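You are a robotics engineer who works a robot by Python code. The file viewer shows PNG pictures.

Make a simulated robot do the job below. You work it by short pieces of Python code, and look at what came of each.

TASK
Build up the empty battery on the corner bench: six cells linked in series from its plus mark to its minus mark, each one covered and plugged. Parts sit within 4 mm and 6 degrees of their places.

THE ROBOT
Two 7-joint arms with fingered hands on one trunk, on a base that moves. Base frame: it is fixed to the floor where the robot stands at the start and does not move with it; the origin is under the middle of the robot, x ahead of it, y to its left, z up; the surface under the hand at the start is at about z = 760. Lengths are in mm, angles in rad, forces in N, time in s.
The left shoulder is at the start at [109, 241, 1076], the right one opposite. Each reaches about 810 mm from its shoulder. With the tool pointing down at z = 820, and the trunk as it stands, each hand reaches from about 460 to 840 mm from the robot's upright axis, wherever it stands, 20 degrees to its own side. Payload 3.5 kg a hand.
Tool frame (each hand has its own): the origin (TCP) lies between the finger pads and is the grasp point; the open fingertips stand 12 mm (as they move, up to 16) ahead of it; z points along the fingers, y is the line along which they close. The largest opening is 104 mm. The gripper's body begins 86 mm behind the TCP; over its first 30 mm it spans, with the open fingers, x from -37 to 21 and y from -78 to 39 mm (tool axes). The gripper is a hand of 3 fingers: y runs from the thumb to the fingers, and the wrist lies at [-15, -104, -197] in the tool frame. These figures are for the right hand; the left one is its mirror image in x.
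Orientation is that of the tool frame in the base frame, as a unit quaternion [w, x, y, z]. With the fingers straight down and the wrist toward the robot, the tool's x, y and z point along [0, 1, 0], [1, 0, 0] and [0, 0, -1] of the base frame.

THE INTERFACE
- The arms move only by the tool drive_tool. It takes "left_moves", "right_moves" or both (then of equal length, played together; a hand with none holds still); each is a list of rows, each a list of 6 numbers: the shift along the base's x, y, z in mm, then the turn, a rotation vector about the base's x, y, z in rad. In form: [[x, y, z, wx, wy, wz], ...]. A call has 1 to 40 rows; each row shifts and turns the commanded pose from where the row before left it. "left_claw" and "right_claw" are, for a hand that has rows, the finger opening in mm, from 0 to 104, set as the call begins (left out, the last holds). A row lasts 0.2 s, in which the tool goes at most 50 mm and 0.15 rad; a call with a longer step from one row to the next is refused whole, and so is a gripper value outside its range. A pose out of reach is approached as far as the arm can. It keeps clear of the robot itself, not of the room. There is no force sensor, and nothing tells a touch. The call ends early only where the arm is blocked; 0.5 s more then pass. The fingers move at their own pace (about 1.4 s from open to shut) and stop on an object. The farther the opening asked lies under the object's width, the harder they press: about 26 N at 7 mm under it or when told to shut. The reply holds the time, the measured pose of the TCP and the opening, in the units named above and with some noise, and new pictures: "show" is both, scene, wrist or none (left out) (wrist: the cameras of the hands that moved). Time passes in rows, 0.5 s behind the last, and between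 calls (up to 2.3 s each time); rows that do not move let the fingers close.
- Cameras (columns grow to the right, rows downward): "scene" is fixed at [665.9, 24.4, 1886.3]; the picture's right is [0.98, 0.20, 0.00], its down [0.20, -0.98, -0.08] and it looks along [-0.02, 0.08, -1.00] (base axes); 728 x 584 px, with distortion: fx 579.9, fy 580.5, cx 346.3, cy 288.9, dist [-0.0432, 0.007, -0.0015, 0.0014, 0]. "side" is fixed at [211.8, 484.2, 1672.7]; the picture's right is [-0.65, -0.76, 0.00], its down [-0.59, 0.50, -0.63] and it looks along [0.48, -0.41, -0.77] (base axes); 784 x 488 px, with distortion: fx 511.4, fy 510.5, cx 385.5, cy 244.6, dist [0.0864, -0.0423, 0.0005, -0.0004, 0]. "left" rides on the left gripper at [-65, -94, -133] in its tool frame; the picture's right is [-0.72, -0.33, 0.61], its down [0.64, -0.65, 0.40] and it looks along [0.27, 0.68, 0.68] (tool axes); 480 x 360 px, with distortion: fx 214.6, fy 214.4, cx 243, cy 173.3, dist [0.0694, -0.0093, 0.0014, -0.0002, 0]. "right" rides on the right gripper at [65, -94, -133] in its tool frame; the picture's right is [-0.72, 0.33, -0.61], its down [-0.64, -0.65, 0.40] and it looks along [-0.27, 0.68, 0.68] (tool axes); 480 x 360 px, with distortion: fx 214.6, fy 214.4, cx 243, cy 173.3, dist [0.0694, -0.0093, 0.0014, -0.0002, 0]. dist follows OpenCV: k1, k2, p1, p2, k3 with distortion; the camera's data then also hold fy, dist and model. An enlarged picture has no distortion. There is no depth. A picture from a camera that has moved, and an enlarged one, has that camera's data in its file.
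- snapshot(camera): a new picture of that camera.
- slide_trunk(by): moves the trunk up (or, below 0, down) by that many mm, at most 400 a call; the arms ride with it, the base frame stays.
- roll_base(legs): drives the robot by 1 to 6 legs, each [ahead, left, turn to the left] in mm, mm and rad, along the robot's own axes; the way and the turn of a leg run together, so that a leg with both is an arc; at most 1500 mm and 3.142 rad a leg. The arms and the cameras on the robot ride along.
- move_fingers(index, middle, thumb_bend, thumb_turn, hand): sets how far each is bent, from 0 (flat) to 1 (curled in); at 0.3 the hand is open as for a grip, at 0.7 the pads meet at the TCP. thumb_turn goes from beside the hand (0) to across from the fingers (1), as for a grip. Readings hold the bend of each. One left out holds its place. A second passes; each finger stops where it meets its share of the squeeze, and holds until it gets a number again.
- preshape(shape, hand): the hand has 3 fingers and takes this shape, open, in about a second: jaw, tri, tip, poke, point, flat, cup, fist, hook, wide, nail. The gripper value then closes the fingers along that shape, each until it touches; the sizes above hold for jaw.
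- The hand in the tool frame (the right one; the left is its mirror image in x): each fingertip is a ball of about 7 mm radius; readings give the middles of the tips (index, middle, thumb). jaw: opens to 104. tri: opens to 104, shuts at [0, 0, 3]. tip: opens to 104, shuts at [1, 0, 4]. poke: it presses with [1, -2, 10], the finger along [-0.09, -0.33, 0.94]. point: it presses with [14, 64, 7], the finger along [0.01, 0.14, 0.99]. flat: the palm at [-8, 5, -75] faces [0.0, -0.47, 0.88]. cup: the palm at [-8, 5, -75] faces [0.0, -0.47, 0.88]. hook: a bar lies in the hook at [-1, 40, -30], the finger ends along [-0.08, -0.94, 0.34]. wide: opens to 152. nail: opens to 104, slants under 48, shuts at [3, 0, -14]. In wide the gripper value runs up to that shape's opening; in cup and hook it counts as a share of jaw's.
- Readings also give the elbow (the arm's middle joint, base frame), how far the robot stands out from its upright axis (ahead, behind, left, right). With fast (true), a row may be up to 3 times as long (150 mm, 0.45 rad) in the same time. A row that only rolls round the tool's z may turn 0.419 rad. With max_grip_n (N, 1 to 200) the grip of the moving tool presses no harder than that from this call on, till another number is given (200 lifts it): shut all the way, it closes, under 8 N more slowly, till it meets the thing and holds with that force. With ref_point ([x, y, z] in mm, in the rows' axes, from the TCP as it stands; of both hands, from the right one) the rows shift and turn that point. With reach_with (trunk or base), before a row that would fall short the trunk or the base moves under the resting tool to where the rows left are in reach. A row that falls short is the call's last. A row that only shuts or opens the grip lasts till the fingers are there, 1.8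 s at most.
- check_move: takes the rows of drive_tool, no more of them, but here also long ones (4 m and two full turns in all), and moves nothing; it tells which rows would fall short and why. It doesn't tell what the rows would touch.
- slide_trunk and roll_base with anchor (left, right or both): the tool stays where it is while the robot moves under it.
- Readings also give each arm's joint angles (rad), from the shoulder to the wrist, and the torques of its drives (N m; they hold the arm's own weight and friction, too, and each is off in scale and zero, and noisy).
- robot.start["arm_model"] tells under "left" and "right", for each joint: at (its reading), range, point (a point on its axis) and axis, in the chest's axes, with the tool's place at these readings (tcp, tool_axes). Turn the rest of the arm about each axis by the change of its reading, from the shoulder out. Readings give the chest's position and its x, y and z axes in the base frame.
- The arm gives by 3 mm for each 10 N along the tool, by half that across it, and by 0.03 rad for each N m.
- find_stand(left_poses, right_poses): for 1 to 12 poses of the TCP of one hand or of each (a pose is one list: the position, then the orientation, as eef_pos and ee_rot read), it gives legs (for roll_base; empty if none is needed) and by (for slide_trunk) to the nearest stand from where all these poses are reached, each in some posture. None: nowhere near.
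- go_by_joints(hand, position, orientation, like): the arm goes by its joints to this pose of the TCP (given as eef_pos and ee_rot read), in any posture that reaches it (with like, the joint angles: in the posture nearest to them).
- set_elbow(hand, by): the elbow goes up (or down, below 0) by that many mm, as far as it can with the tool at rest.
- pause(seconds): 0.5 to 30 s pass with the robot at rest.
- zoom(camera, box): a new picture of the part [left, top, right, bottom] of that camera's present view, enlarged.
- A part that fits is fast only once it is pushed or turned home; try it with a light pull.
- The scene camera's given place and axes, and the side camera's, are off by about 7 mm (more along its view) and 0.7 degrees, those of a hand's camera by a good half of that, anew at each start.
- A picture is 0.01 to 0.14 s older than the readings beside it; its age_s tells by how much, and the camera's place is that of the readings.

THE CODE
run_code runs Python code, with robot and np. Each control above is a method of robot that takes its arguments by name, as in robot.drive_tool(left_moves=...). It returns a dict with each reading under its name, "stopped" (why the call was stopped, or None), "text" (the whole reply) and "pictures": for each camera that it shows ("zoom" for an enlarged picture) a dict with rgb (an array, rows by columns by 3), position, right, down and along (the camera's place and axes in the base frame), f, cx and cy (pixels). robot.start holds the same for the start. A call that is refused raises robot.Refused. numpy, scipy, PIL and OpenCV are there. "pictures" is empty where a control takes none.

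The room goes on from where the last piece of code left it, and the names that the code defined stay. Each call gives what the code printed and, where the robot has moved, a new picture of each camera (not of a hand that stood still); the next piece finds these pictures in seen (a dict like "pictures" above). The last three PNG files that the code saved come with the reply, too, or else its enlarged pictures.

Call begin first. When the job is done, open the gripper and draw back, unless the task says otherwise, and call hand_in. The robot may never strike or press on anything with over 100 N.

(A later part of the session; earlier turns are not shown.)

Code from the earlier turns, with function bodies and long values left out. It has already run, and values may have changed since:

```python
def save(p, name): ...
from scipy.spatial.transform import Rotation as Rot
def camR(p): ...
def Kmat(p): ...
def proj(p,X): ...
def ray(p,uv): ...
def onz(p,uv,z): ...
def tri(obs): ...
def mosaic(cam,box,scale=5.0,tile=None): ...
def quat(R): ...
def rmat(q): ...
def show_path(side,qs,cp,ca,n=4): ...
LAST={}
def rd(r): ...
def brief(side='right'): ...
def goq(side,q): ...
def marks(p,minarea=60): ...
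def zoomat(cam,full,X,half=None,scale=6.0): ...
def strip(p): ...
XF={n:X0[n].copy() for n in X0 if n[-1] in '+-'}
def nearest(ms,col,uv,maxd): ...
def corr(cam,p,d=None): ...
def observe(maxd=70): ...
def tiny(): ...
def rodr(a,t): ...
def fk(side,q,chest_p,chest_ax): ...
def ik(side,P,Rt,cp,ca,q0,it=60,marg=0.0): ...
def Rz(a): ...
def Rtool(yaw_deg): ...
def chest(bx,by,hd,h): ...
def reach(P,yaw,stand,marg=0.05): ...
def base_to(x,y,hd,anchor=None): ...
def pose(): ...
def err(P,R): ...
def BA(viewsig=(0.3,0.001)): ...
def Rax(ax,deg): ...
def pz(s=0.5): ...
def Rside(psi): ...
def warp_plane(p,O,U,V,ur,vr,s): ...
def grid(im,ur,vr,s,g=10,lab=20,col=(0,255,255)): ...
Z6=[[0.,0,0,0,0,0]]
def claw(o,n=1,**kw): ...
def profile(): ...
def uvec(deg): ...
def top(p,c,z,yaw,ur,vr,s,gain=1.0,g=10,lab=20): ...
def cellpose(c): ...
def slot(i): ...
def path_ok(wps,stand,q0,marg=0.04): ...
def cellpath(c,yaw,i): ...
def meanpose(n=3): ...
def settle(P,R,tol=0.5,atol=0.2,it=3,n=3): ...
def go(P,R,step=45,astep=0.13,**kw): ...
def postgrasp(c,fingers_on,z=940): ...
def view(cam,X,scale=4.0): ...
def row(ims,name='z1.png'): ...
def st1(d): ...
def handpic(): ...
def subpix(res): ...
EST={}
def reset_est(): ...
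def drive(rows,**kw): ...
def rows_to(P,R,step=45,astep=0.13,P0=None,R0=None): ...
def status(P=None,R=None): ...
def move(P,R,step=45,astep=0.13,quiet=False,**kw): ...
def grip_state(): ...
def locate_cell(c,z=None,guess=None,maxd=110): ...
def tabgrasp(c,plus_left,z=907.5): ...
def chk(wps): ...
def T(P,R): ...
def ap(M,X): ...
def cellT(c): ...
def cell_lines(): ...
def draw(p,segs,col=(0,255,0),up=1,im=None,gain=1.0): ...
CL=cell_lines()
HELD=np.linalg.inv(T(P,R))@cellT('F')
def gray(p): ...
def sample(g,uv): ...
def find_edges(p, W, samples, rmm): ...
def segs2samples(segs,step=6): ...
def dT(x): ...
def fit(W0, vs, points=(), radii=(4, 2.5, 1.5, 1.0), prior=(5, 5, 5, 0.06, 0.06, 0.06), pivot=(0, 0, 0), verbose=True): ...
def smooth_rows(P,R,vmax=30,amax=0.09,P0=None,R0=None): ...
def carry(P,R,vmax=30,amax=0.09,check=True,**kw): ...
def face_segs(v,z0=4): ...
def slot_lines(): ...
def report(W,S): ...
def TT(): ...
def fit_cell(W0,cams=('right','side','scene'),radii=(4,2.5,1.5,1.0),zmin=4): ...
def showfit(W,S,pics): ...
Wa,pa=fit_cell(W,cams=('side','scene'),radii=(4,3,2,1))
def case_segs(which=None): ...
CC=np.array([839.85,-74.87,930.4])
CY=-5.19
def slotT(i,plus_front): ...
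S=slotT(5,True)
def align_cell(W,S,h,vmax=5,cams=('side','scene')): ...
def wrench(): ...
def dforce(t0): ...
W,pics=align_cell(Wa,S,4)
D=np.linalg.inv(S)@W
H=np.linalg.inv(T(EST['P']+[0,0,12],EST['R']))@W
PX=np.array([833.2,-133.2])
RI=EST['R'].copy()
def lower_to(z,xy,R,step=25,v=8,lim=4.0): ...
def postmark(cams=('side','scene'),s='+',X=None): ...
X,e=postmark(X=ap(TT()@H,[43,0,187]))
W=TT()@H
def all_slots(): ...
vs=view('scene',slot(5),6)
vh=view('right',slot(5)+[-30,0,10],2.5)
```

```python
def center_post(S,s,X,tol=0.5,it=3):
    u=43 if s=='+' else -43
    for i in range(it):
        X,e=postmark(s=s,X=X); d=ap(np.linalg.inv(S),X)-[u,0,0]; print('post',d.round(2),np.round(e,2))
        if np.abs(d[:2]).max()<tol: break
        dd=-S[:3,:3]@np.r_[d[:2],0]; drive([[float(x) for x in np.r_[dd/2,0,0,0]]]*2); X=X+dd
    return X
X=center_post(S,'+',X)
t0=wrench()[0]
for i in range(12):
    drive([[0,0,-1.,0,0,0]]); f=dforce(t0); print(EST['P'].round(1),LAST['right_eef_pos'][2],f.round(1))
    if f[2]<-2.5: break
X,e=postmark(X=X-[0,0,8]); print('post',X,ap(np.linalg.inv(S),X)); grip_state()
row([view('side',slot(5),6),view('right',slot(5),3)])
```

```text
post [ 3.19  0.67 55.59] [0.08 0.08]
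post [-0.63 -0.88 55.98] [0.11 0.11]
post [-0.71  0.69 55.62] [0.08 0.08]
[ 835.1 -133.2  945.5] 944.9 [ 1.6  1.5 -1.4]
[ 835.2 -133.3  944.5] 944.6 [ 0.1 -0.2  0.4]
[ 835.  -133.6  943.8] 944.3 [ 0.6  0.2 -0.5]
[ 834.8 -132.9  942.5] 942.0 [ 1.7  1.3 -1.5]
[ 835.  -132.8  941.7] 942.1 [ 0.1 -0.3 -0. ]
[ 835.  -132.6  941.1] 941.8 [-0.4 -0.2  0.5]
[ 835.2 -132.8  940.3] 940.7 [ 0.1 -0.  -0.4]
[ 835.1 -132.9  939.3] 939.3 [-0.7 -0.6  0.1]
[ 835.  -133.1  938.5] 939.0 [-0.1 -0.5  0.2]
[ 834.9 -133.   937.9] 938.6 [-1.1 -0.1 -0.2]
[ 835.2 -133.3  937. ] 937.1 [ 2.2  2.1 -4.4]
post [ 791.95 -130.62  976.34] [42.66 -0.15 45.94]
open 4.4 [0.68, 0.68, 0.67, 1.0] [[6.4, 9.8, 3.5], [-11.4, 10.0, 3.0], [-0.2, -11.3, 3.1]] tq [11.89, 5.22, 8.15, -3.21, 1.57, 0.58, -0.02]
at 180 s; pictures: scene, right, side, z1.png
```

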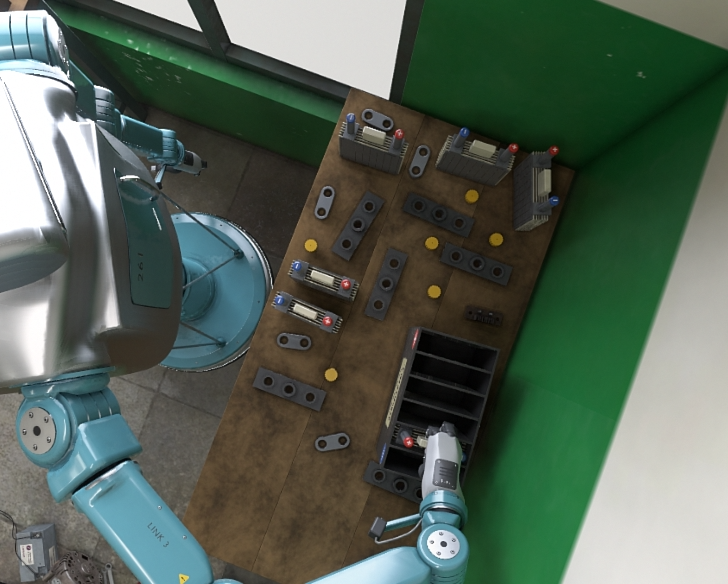

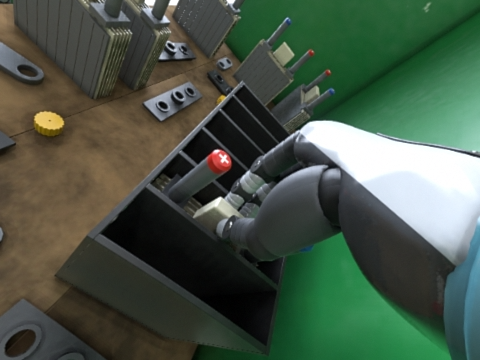

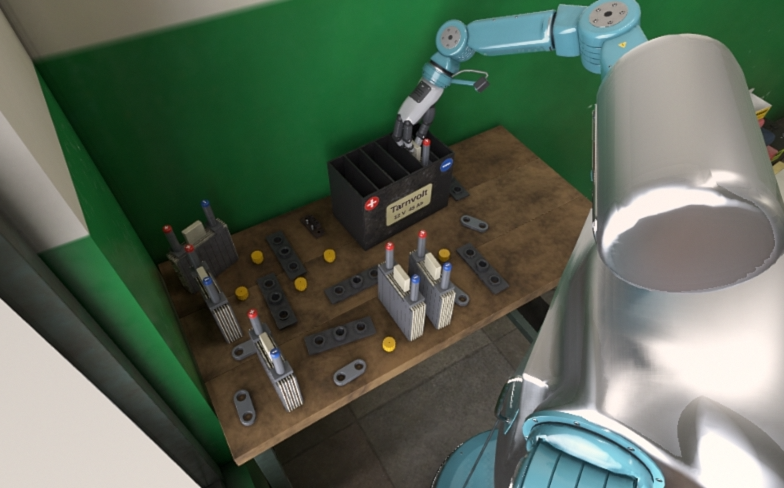

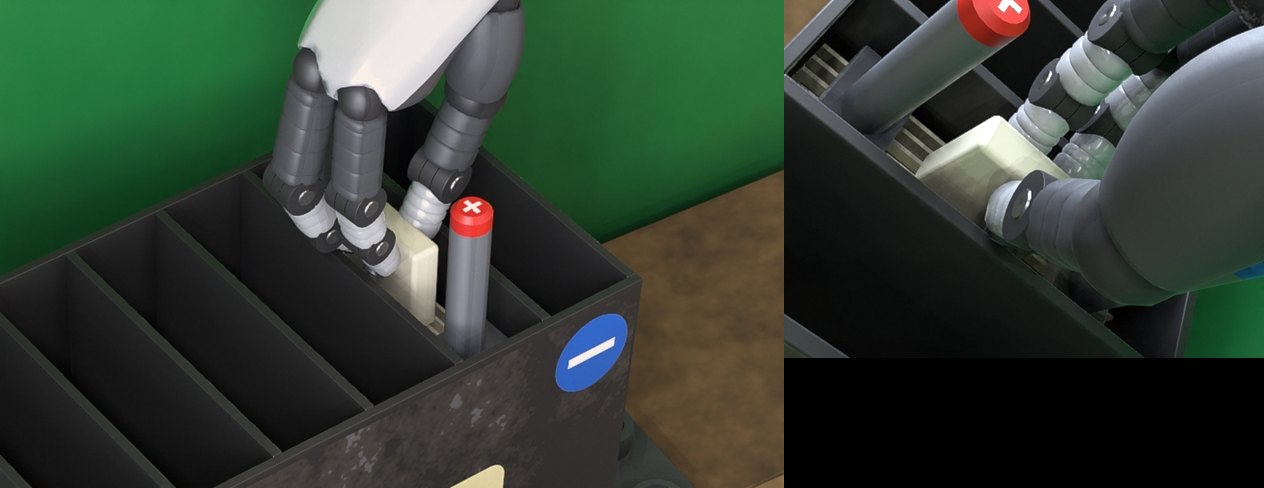

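```python
drive([[0,0,0.8,0,0,0]])
def post_z(X,s):
    p=view('side',X,6); m=nearest(marks(p,500),s,proj(p,X)[0],90)
    if m is None: return None
    d=ray(p,m[1])[0]; t=((X[:2]-p['position'][:2])@d[:2])/(d[:2]@d[:2]); return (p['position']+d*t)[2]
def ease(X,s,forces):
    z0=post_z(X,s)
    for f in forces:
        drive(Z6*2,right_claw=0,max_grip_n=f); z=post_z(X,s); print(f,LAST['right_opening'],None if z is None else round(z,1),LAST['right_eef_pos'][2])
        if z is None or z<z0-10: return True
    return False
ease(X,'+',[18,14,11,9,8,7,6,5.5,5,4.5,4,3.5,3,2.5,2,1.5,1])
grip_state(); X,e=postmark(X=X-[0,0,14]); print('post',X,ap(np.linalg.inv(S),X))
row([view('side',slot(5),6),view('right',slot(5),3)])
```

```text
18 4.8 975.5 937.5
14 5.5 976.0 938.0
11 0.0 957.4 935.3
open 0.0 [0.7, 0.72, 0.7, 1.0] [[6.5, 4.4, 3.9], [-10.6, 1.4, 2.9], [-1.3, -2.3, 2.3]] tq [8.25, 3.99, 4.54, -2.07, 0.51, 0.18, -0.11]
post [ 791.93 -131.7   956.78] [42.58  0.93 26.38]
at 183 s; pictures: scene, right, side, z1.png
```

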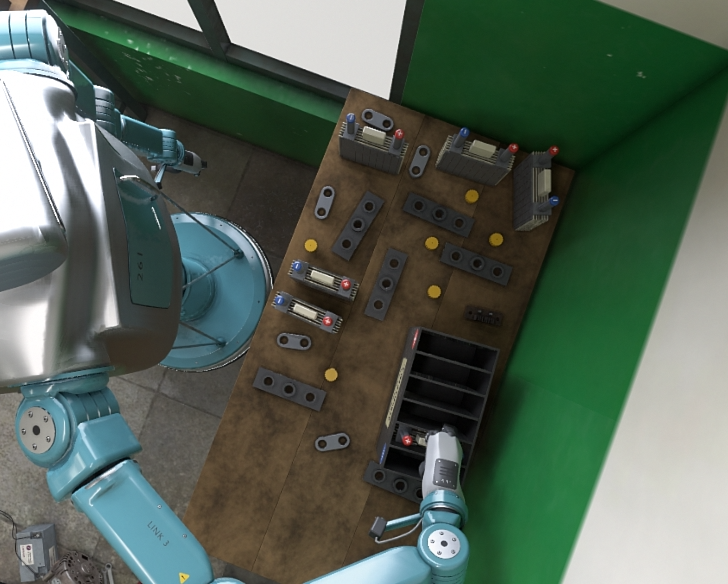

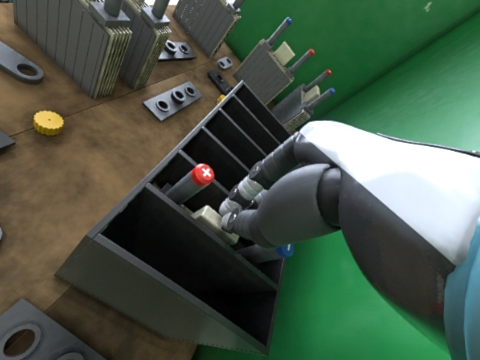

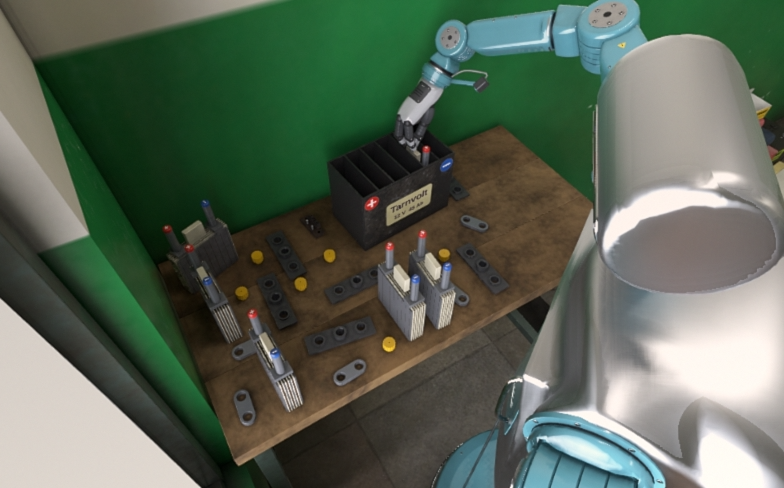

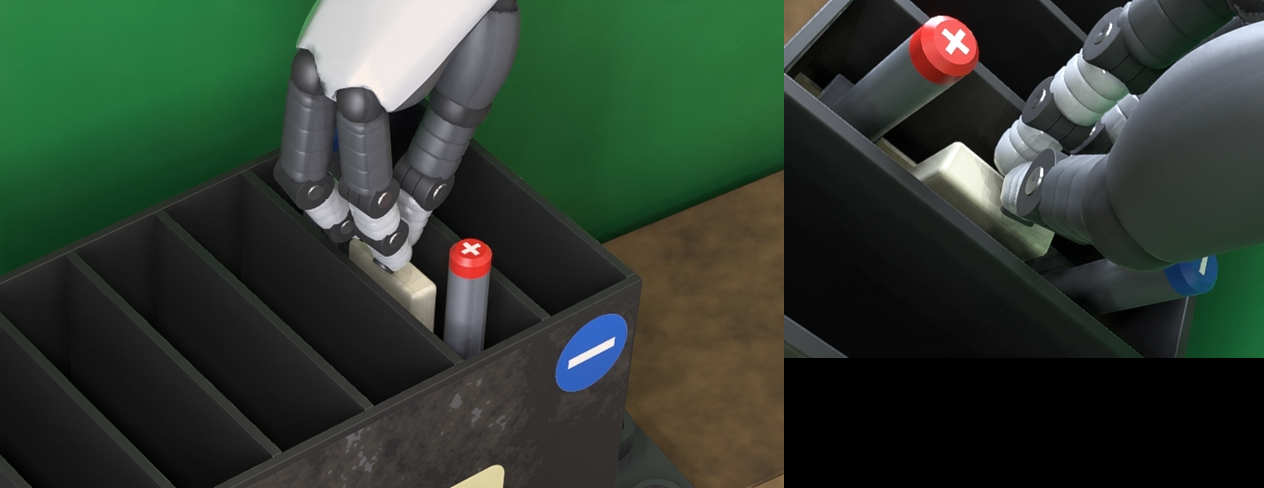

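```python
reset_est()
move(EST['P']+[0,0,15],RI,step=8); move(EST['P']+[0,0,90],RI,right_claw=24,max_grip_n=200)
carry([700,-60,1060],Rtool(80),vmax=45)
ZS=956.8
def seated(c,i,plus_front):
    S=slotT(i,plus_front); vs=view('scene',slot(i)+[0,0,26],6); vd=view('side',slot(i)+[0,0,26],6); o=[]
    for s,u in(('+',43),('-',-43)):
        X=ap(S,[u,0,26.4]); a=nearest(marks(vs,800),s,proj(vs,X)[0],30); b=nearest(marks(vd,500),s,proj(vd,X)[0],30)
        if a is None: print('not seen',s); continue
        Xs=onz(vs,a[1],ZS)[0]; XF[c+s]=Xs; zt=tri([(vs,a[1]),(vd,b[1])])[0][2] if b is not None else np.nan
        o.append('%s %s z %.1f'%(s,((Xs-slot(i))@Rz(np.radians(CY)))[:2].round(2),zt))
    print(c,'slot',i,o); return vs,vd
vs,vd=seated('F',5,True)
for c,pl in (('E',False),('D',False),('E',True),('D',True)):
    P,R=tabgrasp(c,pl); print(c,pl,end=' ')
    mid=[(P+[0,0,120],Rtool(170))] if pl else []
    chk(mid+[(P+[0,0,100],R),(P,R),(np.r_[P[:2],1125],R)]+[(np.r_[P[:2],1125],m[1]) for m in mid]+[(np.r_[slot(3)[:2],1125],Rtool(CY+90)),(np.r_[slot(3)[:2],938],Rtool(CY+90))])
row([vs,vd])
```

```text
est [ 834.4 -134.   951.4] err [ 0.8 -0.2 -1.1] [ 0.01  0.03 -0.05] raw [833.8, -133.9, 952.3] open 0.0 elbz 1218.9
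est [ 835.4 -133.7 1042.7] err [-0.9 -0.4 -1.3] [ 0.01  0.11 -0.06] raw [835.8, -133.5, 1043.4] open 21.7 elbz 1252.0
est [ 700.4  -59.8 1059.7] err [-0.4 -0.2  0.3] [-0.16 -0.06 -0.01] raw [700.6, -59.7, 1059.6] open 23.3 elbz 1254.7
F slot 5 ['+ [-42.58  -0.99] z nan', '- [43.41 -0.93] z 956.8']
E False 9 every row is in reach
D False 9 every row is in reach
E True 20 right hand would fall short: row 6, 7, 8, 9, 10, 11, 12, 13, 14 (row 6: joint 1, 2 at its end (1 is at the shoulder); short by 5.0 mm and 0.332 rad; another posture of the arm reaches the last pose; with reach_with the robot looks for a place from which the rows are in reach)
D True 20 right hand would fall short: row 4, 5, 6, 7, 8, 9, 10, 11, 12, 13, 14, 15, 16 (row 4: joint 1, 2 at its end (1 is at the shoulder); short by 15.0 mm and 0.122 rad; another posture of the arm reaches the last pose; with reach_with the robot looks for a place from which the rows are in reach)
at 187 s; pictures: scene, right, side, z1.png
```

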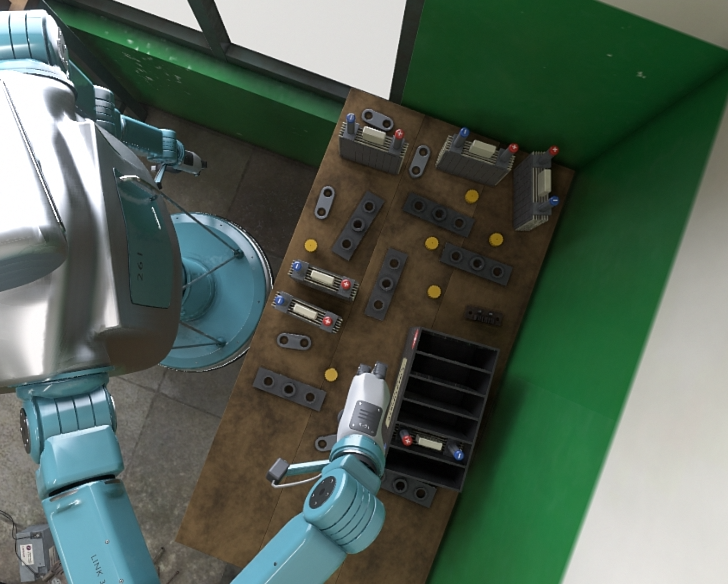

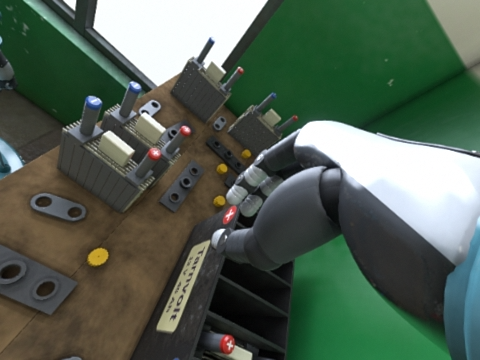

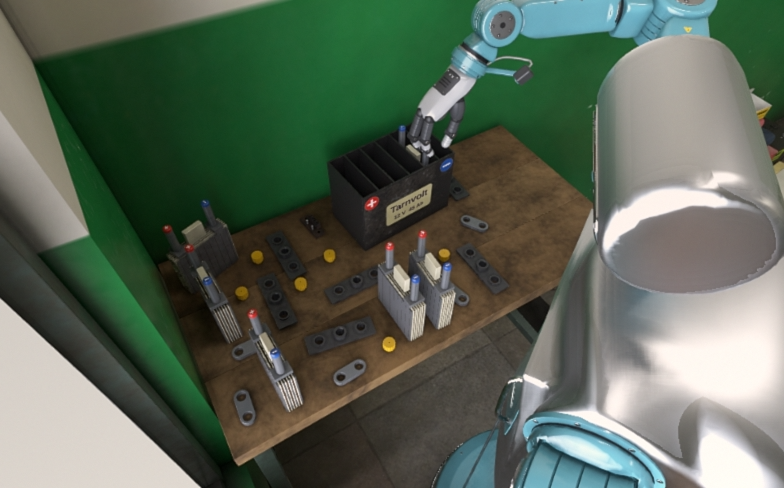

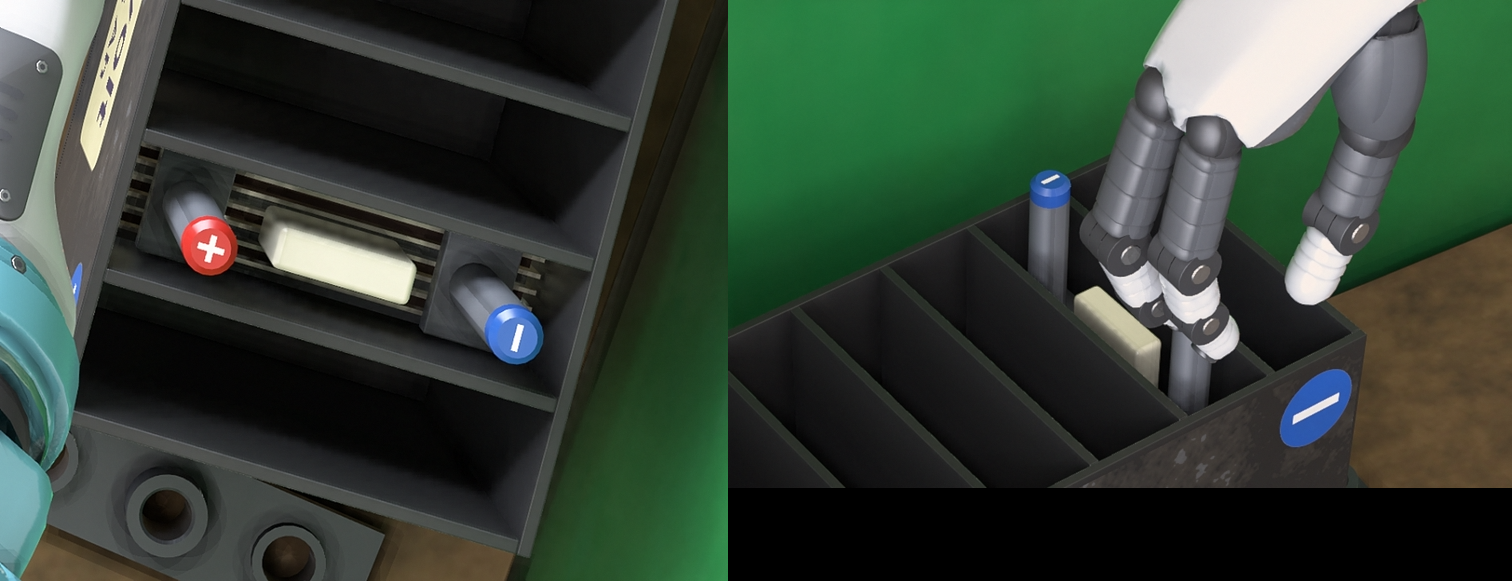

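```python
def pick_cell(c,plus_left,op=22,zapp=100):
    global HELD,P,R
    P,R=tabgrasp(c,plus_left); P=P+R@np.array([0,0.6,0])
    carry(P+[0,0,zapp],R,vmax=45,amax=0.12,right_claw=op,max_grip_n=200); move(P+[0,0,45],R,step=20,quiet=True); move(P+[0,0,16],R,step=10,quiet=True)
    move(P+[0,0,8],R,step=5,quiet=True); move(P,R,step=5)
    if np.abs(P-EST['P']).max()>1.5: raise RuntimeError('off')
    HELD=np.linalg.inv(TT())@cellT(c)
    drive(Z6*3,right_claw=0,max_grip_n=6); pz(); o1=LAST['right_opening']; drive(Z6*3,right_claw=0,max_grip_n=200); pz(); print('open',o1,LAST['right_opening'])
    if not 3<LAST['right_opening']<11: raise RuntimeError('grip')
    t0=wrench()[0]; drive([[0,0,3.,0,0,0]]*6); pz(1); reset_est(); print('load',dforce(t0).round(1)); status()
    if LAST['right_opening']<3: raise RuntimeError('lost')
def hover_cell(i,plus_front,ztravel=1125):
    global S,W,pics
    S=slotT(i,plus_front); G=S@T([0,0,15],np.eye(3))@np.linalg.inv(HELD)
    if EST['P'][2]<ztravel-5: carry(np.r_[EST['P'][:2],ztravel],EST['R'])
    carry(np.r_[G[:2,3],ztravel],G[:3,:3]); carry(G[:3,3],G[:3,:3],vmax=8); pz(1)
    W,pics=fit_cell(TT()@HELD,cams=('right',),radii=(5,3,2,1)); report(W,S)
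    W,pics=fit_cell(W,cams=('side','scene'),radii=(3,2,1)); report(W,S)
    for j in range(4):
        W,pics=align_cell(W,S,5 if j==0 else 4); D=np.linalg.inv(S)@W
        if abs(D[1,3])+62*abs(D[1,0])<1.0 and abs(D[0,3])<1.0 and np.abs(D[:2,2]).max()<0.008: return True
    return False
locate_cell('E')
pick_cell('E',False)
ok=hover_cell(6,False); print(ok); grip_state(); showfit(W,S,pics)
```

```text
E [587.62  41.21 948.  ] -12.5041928008884 span 86.01
est [ 586.5   42.8 1007.4] err [ 0.1 -0.7  0.1] [0.   0.   0.09] raw [586.5, 43.1, 1007.4] open 22.2 elbz 1311.3
est [586.5  42.  907.3] err [0.1 0.  0.2] [-0.   -0.    0.09] raw [586.3, 42.0, 907.0] open 22.2 elbz 1247.6
open 8.8 7.2
load [-1.3  5.4  8.3]
est [587.   41.5 927.2] raw [587.0, 41.5, 927.2] open 6.1 elbz 1267.4
est [ 587.5   40.7 1124.5] err [-0.5  0.8  0.5] [-0.01 -0.08 -0.  ] raw [587.7, 40.4, 1124.3] open 6.1 elbz 1351.1
est [ 828.6 -173.5 1123.7] err [ 1.  -0.3  1.3] [ 0.08  0.08 -0.16] raw [828.1, -173.3, 1123.1] open 5.2 elbz 1284.5
est [ 829.4 -173.1 1092. ] err [ 0.2 -0.7 -0.3] [ 0.06  0.06 -0.12] raw [829.2, -172.5, 1092.2] open 5.2 elbz 1271.6
  n 79 inl 79 g:0.0 bot:0.0
  pt [-0.1  3. ]
cell in slot frame: bottom [-0.06 -4.92 12.15] top [  3.88   1.35 199.  ] rot [-1.91  1.22  0.98]
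  n 156 inl 156 g:0.3 bot:0.0
  n 131 inl 128 g:-0.2 bot:0.0
  pt [0.2 1.5]  pt [2.7 0. ]
cell in slot frame: bottom [-0.77 -4.06 11.9 ] top [  3.01   0.53 198.8 ] rot [-1.4   1.17  0.85]
est [ 827.3 -172.4 1085.4] err [-0.1 -0.  -0.3] [ 0.05 -0.06  0.03] raw [827.5, -172.4, 1085.9] open 5.1 elbz 1262.7
  n 99 inl 40 g:-0.5 bot:0.3
  n 139 inl 131 g:0.0 bot:-0.0
  pt [-1.2  1.1]  pt [1.4 0.2]
cell in slot frame: bottom [-1.71 -1.47  6.05] top [ -1.33   0.04 193.04] rot [-0.46  0.12  0.53]
est [ 829.  -172.3 1083.7] err [-0.3 -0.  -0.3] [-0.06  0.05  0.03] raw [829.5, -172.2, 1084.3] open 5.3 elbz 1266.0
  n 154 inl 154 g:0.3 bot:0.1
  n 134 inl 127 g:-0.3 bot:-0.0
  pt [0.1 1.3]  pt [ 2.4 -0. ]
cell in slot frame: bottom [-0.95 -2.71  1.83] top [  0.01   0.91 188.8 ] rot [-1.11  0.3   0.2 ]
est [ 829.2 -172.5 1085.5] err [ 0.  -0.   0.4] [ 0.11 -0.06 -0.01] raw [829.1, -172.4, 1084.7] open 5.0 elbz 1263.7
  n 61 inl 34 g:0.6 bot:0.0
  n 58 inl 32 g:-0.2 bot:-0.5

cell in slot frame: bottom [-2.41 -0.26  4.56] top [ -5.49   8.94 191.31] rot [-2.83 -0.92  1.23]
est [ 833.2 -180.  1085.1] err [ 0.  -0.  -0.3] [-0.03 -0.17  0.06] raw [833.2, -180.0, 1085.6] open 4.7 elbz 1258.8
  n 44 inl 18 g:0.1 bot:1.1
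  n 52 inl 44 g:-0.0 bot:-0.0
  pt [-1.   0.2]
cell in slot frame: bottom [-3.53  4.66 15.23] top [ -5.86   7.14 202.2 ] rot [-0.76 -0.71  0.16]
False
open 4.7 [0.68, 0.68, 0.67, 1.0] [[6.8, 10.1, 3.8], [-12.4, 9.8, 4.3], [0.0, -10.9, 2.9]] tq [12.09, 9.37, 8.86, -3.71, 2.09, 0.81, 0.09]
at 216 s; pictures: scene, right, side, z1.png
```

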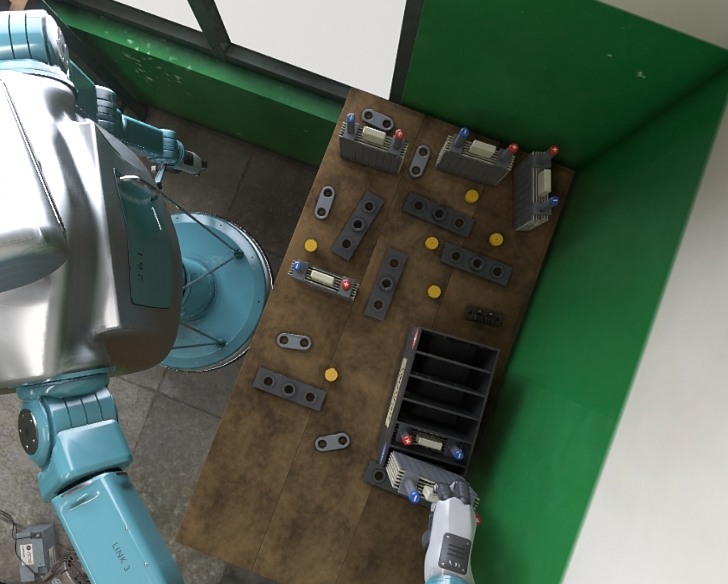

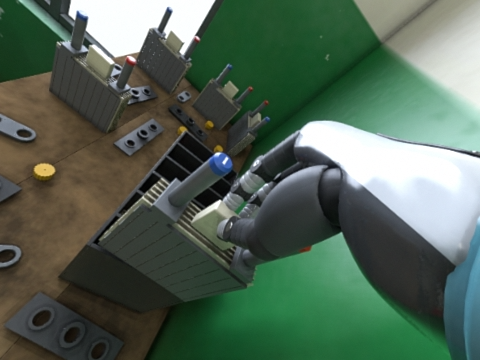

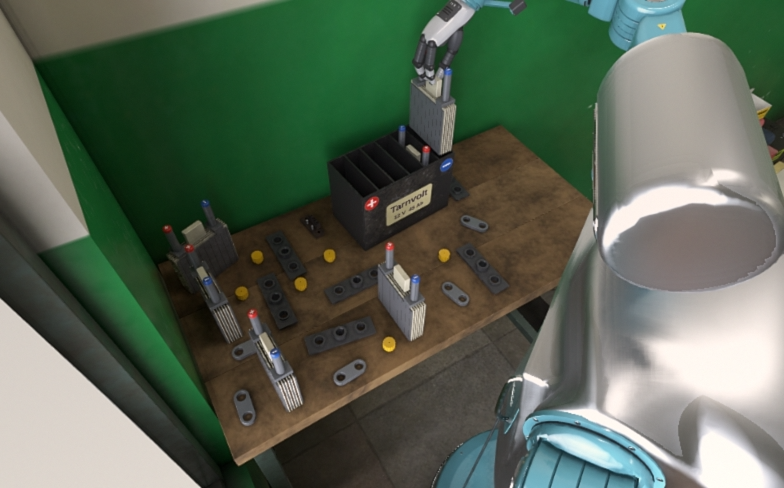

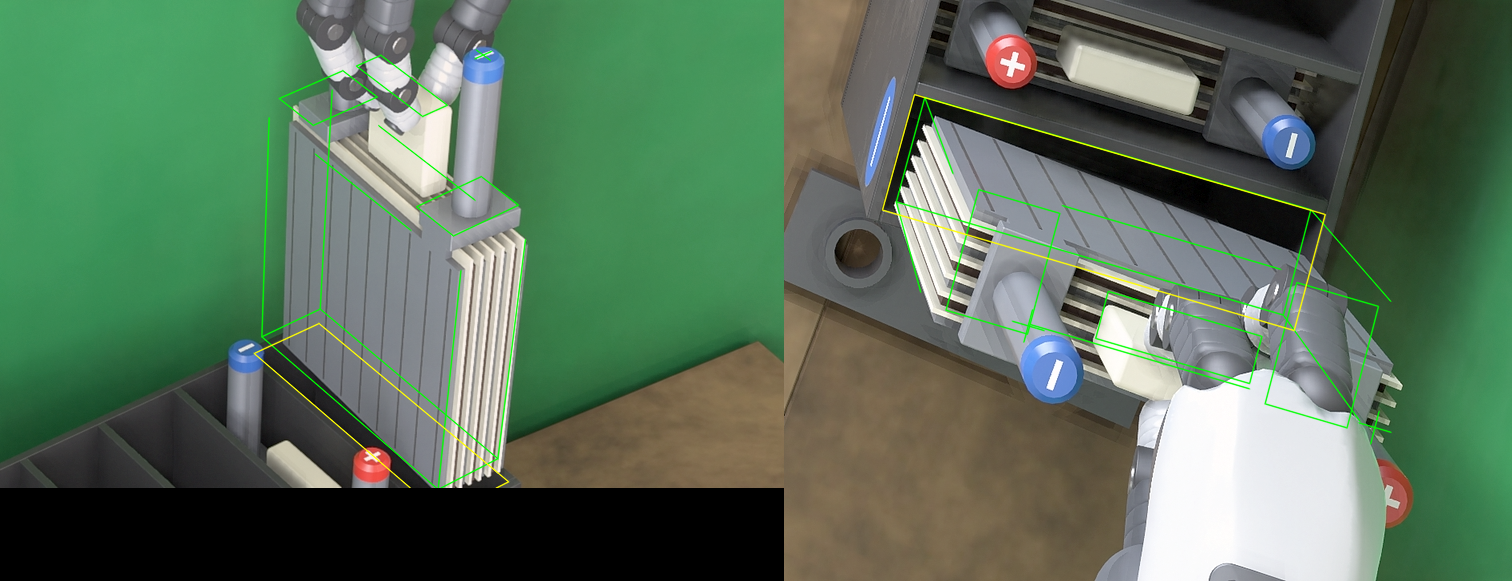

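```python
t0=wrench()[0]; drive([[0,0,2.5,0,0,0]]*4); pz(2); print('dF',dforce(t0).round(1)); status()
def cell_obs(W0,cams,zmin=4):
    vs=[];pts=[];pics=[]
    for cam in cams:
        if cam=='right':
            ps=[view(cam,ap(W0,[0,0,55]),3.0),view(cam,ap(W0,[43*np.sign((np.linalg.inv(W0)@np.r_[EST['P']+EST['R'][:,0]*50,1])[0]),0,187]),4)]
            for p in ps: p['position']=p['position']+EST['P']-pose()[0]
        else: ps=[view(cam,ap(W0,[0,0,85]),5.0 if cam=='side' else 5.5)]
        p=ps[0]; loc=ap(np.linalg.inv(W0),p['position']); v=16*np.sign(loc[1]); ob=abs(loc[1])/np.linalg.norm(loc)
        if ob>0.04:
            sg=face_segs(v,zmin)
            if ob<0.12: sg=[s for s in sg if s[3]=='bot']
            vs.append((p,segs2samples(sg,14 if cam=='right' else 7)))
        p=ps[-1]; ms=marks(p,500)
        for s,u in(('+',43),('-',-43)):
            X=ap(W0,[u,0,187]); sc=p['f']/np.linalg.norm(X-p['position']); m=nearest(ms,s,proj(p,X)[0],12*sc)
            if m is not None and m[2]>0.88*np.pi*(7.5*sc)**2: pts.append((p,[u,0,187],m[1],2 if cam=='right' else 3))
        pics.append(ps[0])
    return vs,pts,pics
def score(W,vs,pts):
    n=0;N=0
    for p,Sm in vs:
        e=find_edges(p,W,Sm,1.0); N+=len(Sm); n+=sum(abs(q[3])<0.4 for q in e)
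    pe=max([np.linalg.norm(proj(p,ap(W,X))[0]-uv)*np.linalg.norm(ap(W,X)-p['position'])/p['f'] for p,X,uv,w in pts]+[0])
    return n/N,pe
def fit_cell(W0,cams=('side','scene'),good=0.8):
    vs,pts,pics=cell_obs(W0,cams); best=None; Pv=T([0,0,143],np.eye(3))
    if len(pts)>=2 and 'right' not in cams:
        c=[q for q in pts if q[1]==pts[0][1]]
        if len(c)==2: X=tri([(q[0],q[2]) for q in c])[0]; W0=T(X-ap(W0,c[0][1]),np.eye(3))@W0
    for rx,ry in ((0,0),(1.3,0),(-1.3,0),(0,1.2),(0,-1.2),(2.6,0),(-2.6,0),(1.3,1.2),(-1.3,1.2),(1.3,-1.2),(-1.3,-1.2)):
        W=fit(W0@Pv@dT(np.r_[0,0,0,np.radians([rx,ry,0])])@np.linalg.inv(Pv),vs,pts,pivot=(0,0,143),radii=(3,2,1),verbose=False); sc,pe=score(W,vs,pts)
        if best is None or sc-0.1*pe>best[0]-0.1*best[1]: best=(sc,pe,W)
        if sc>good and pe<1.3: break
    print('  fit',cams,'score %.2f pt %.1f n %d'%(best[0],best[1],len(pts)),end=' ')
    FQ[:]=best[:2]; return best[2],pics
FQ=[0,0]
for k_ in range(3):
    Wh,ph=fit_cell(TT()@HELD,cams=('right',)); report(Wh,S)
    W,pics=fit_cell(Wh); report(W,S); pz(0.7)
print('tool',np.degrees(Rot.from_matrix(EST['R']@Rtool(CY+90).T).as_rotvec()))
showfit(W,S,ph+pics)
```

```text
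dF [ 0.5 -0.  -0.1]
est [ 832.8 -180.2 1094.9] raw [832.0, -180.4, 1095.1] open 4.8 elbz 1263.7
  fit ('right',) score 0.99 pt 0.3 n 1 cell in slot frame: bottom [ 0.39 -6.53 12.44] top [  6.28  -6.72 199.35] rot [-0.02  1.81 -4.8 ]
  fit ('side', 'scene') score 0.94 pt 0.7 n 2 cell in slot frame: bottom [ 0.66 -5.97 12.91] top [  6.22  -7.77 199.82] rot [ 0.47  1.73 -4.99]
  fit ('right',) score 0.99 pt 0.4 n 1 cell in slot frame: bottom [ 0.43 -6.53 12.41] top [  6.3   -6.78 199.32] rot [ 0.    1.8  -4.82]
  fit ('side', 'scene') score 0.94 pt 0.7 n 2 cell in slot frame: bottom [ 0.71 -5.99 12.91] top [  6.2   -7.77 199.82] rot [ 0.47  1.71 -4.99]
  fit ('right',) score 0.99 pt 0.4 n 1 cell in slot frame: bottom [ 0.46 -6.51 12.43] top [  6.28  -6.8  199.34] rot [ 0.01  1.79 -4.82]
  fit ('side', 'scene') score 0.94 pt 0.7 n 2 cell in slot frame: bottom [ 0.74 -5.98 12.89] top [  6.19  -7.77 199.8 ] rot [ 0.48  1.69 -4.99]
tool [ 5.52 -0.93 -3.  ]
at 221 s; pictures: scene, right, side, z1.png
```

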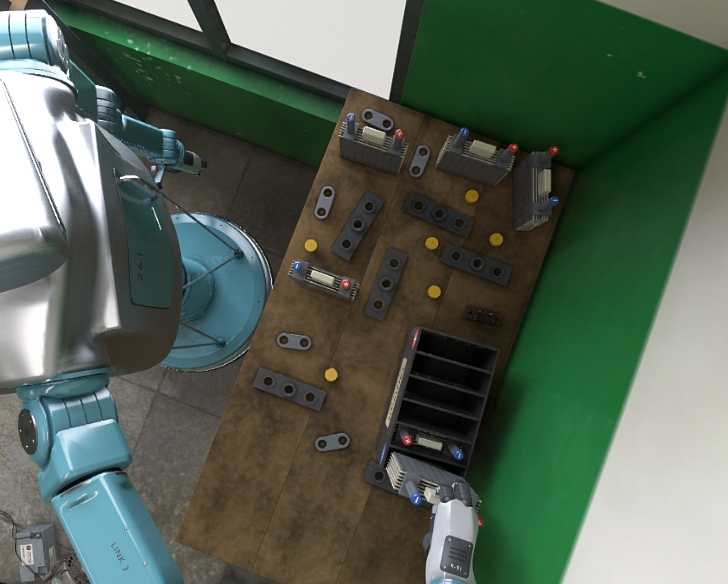

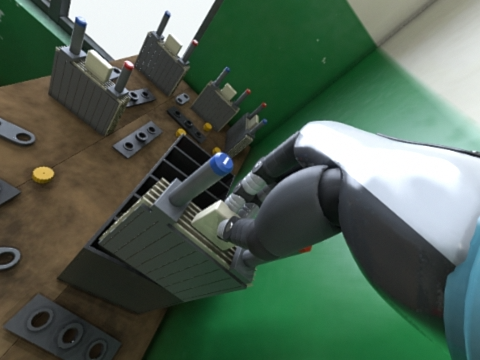

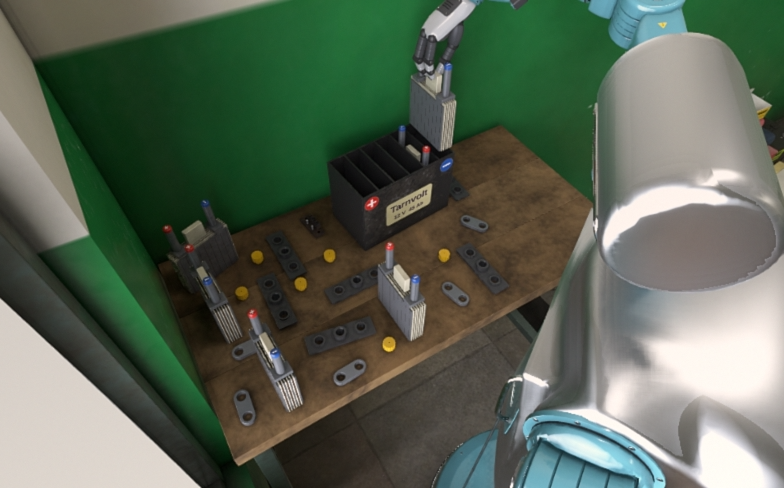

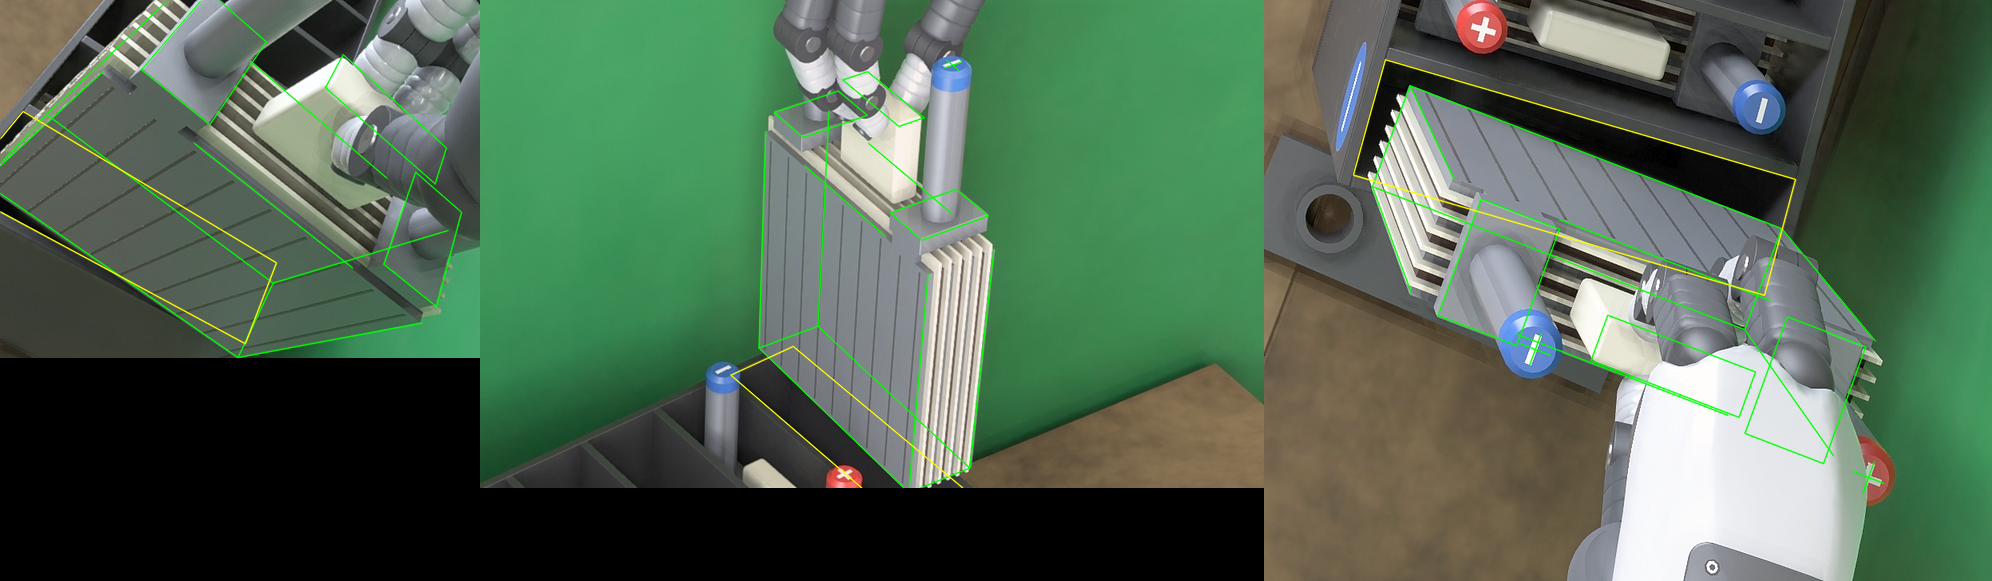

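```python
def align_cell(W,S,h,rot=True):
    D=np.linalg.inv(S)@W; w=Rot.from_matrix(D[:3,:3]).as_rotvec()
    if not rot: w=w*0
    w=np.where(np.abs(w)<np.radians(0.22),0,w)
    wt=np.clip(-w*np.array([1.8,1.0,0.85]),-0.07,0.07); Rs=S[:3,:3]
    Rc=Rot.from_rotvec(Rs@(-w)).as_matrix(); Rt=Rot.from_rotvec(Rs@wt).as_matrix()
    g=ap(W,[0,0,143]); bot=g+Rc@(W[:3,3]-g); sh=ap(S,[0,0,h])-bot
    Pn=g+Rt@(EST['P']-g)+sh; Wn=T(bot+sh,Rc@W[:3,:3])
    drive(smooth_rows(Pn,Rt@EST['R'],vmax=4,amax=0.015)); pz(1)
    Wh,_=fit_cell(Wn,cams=('right',)); W,pics=fit_cell(Wh); report(W,S)
    if FQ[0]<0.7 or FQ[1]>1.6: raise RuntimeError('poor fit')
    return W,pics
def aligned(W,S,lat=1.0):
    D=np.linalg.inv(S)@W; return abs(D[1,3])+62*abs(D[1,0])<lat and abs(D[0,3])<1.0
def upright(W,S):
    D=np.linalg.inv(S)@W; return np.abs(D[:2,2]).max()<0.009 and abs(D[1,0])<0.008
def fine_cell():
    global W,pics
    for j in range(5):
        W,pics=align_cell(W,S,10)
        if upright(W,S): break
    for j in range(3):
        W,pics=align_cell(W,S,4,rot=False)
        if aligned(W,S,1.1): return True
    return False
ok=fine_cell(); print(ok); grip_state(); print('tool',np.degrees(Rot.from_matrix(EST['R']@Rtool(CY+90).T).as_rotvec())); showfit(W,S,pics)
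```

```text
fit ('right',) score 1.00 pt 0.4 n 1   fit ('side', 'scene') score 0.83 pt 0.9 n 3 cell in slot frame: bottom [-7.12 -1.55  8.52] top [ -0.5   -0.49 195.4 ] rot [-0.29  2.04  1.91]
  fit ('right',) score 0.22 pt 0.0 n 0   fit ('side', 'scene') score 0.12 pt 0.0 n 0 cell in slot frame: bottom [ -6.34 -17.32   6.49] top [ 27.74  -6.28 190.02] rot [-3.16 10.58  2.64]
Traceback (most recent call last):
  File "code41", line 27, in <module>
    ok=fine_cell(); print(ok); grip_state(); print('tool',np.degrees(Rot.from_matrix(EST['R']@Rtool(CY+90).T).as_rotvec())); showfit(W,S,pics)
  File "code41", line 21, in fine_cell
    W,pics=align_cell(W,S,10)
           ~~~~~~~~~~^^^^^^^^
  File "code41", line 12, in align_cell
    if FQ[0]<0.7 or FQ[1]>1.6: raise RuntimeError('poor fit')
                               ^^^^^^^^^^^^^^^^^^^^^^^^^^^^^^
RuntimeError: poor fit
at 227 s; pictures: scene, right, side, 697_zoom.png, 699_zoom.png, 701_zoom.png
```

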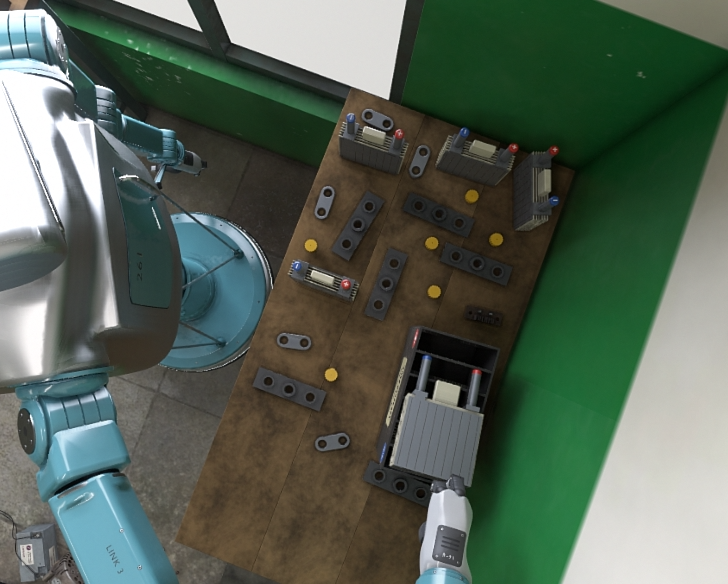

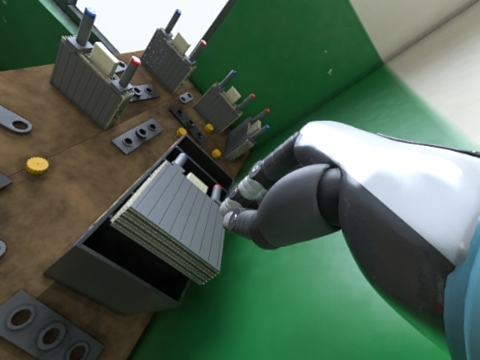

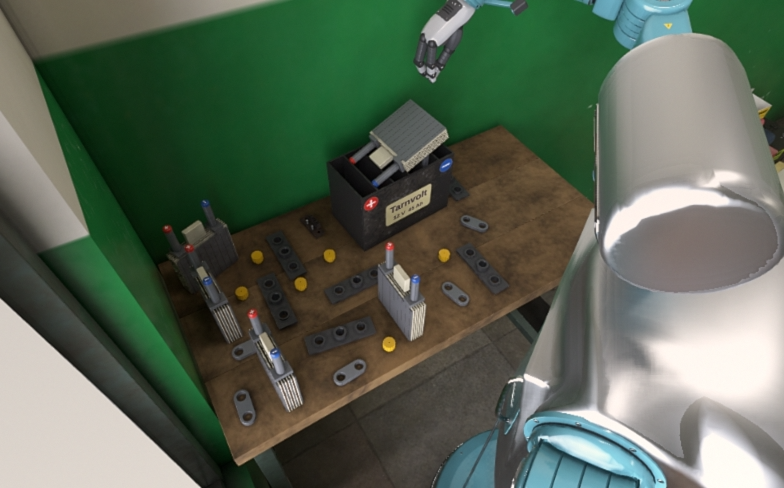

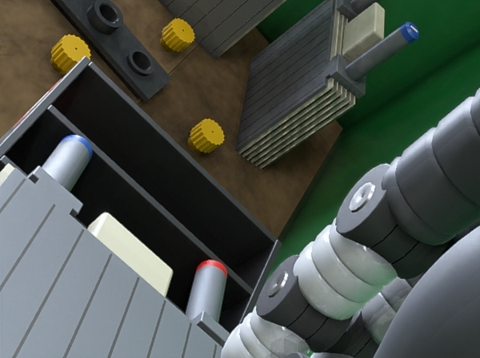

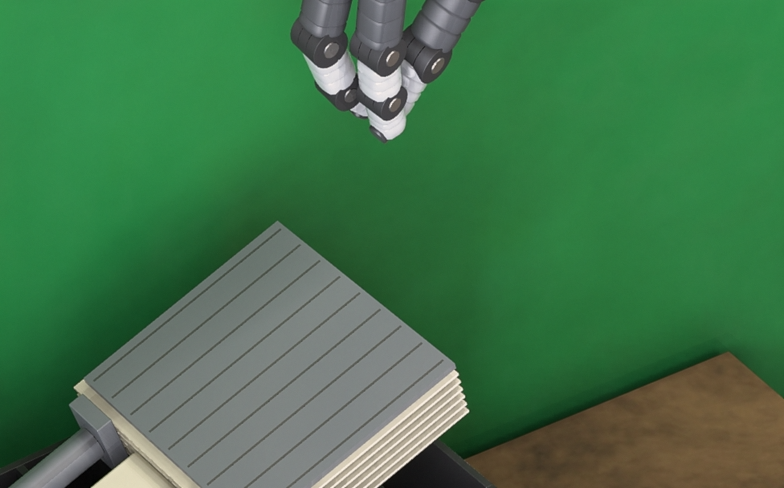

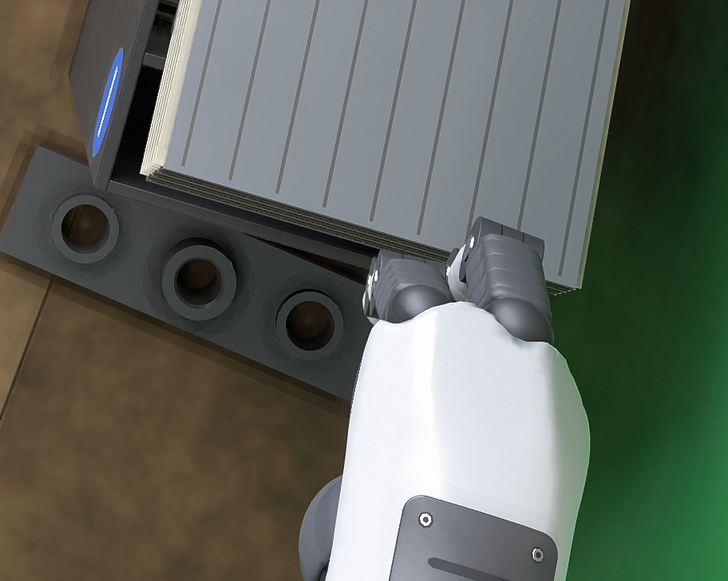

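```python
reset_est()
carry([700,-200,1120],Rtool(60),vmax=40,right_claw=40)
MS=corr('scene',mosaic('scene',[355,305,525,520],5.0)); MD=corr('side',mosaic('side',[310,85,480,260],5.0))
print(MS['rgb'].shape,MD['rgb'].shape)
row([MS,MD])
print(marks(MS,200),marks(MD,200))
```

```text
est [ 701.  -201.6 1119.8] err [-1.   1.6  0.2] [ 0.04  0.16 -0.07] raw [701.4, -202.3, 1119.7] open 37.7 elbz 1164.5
(1087, 859, 3) (869, 847, 3)
[('+', array([302.16, 165.28]), np.int64(1055), np.int64(114)), ('+', array([607.97, 337.78]), np.int64(1038), np.int64(250)), ('-', array([357.44, 265.54]), np.int64(1019), np.int64(235)), ('-', array([143.02, 733.44]), np.int64(1146), np.int64(26))] [('+', array([216.81, 366.42]), np.int64(622), np.int64(10)), ('+', array([304.37, 586.77]), np.int64(3354), np.int64(587)), ('+', array([396.78, 791.  ]), np.int64(1482), np.int64(135)), ('-', array([677.31, 395.51]), np.int64(2728), np.int64(262)), ('-', array([328.66, 477.79]), np.int64(682), np.int64(6))]
at 230 s; pictures: scene, right, side, z1.png
```

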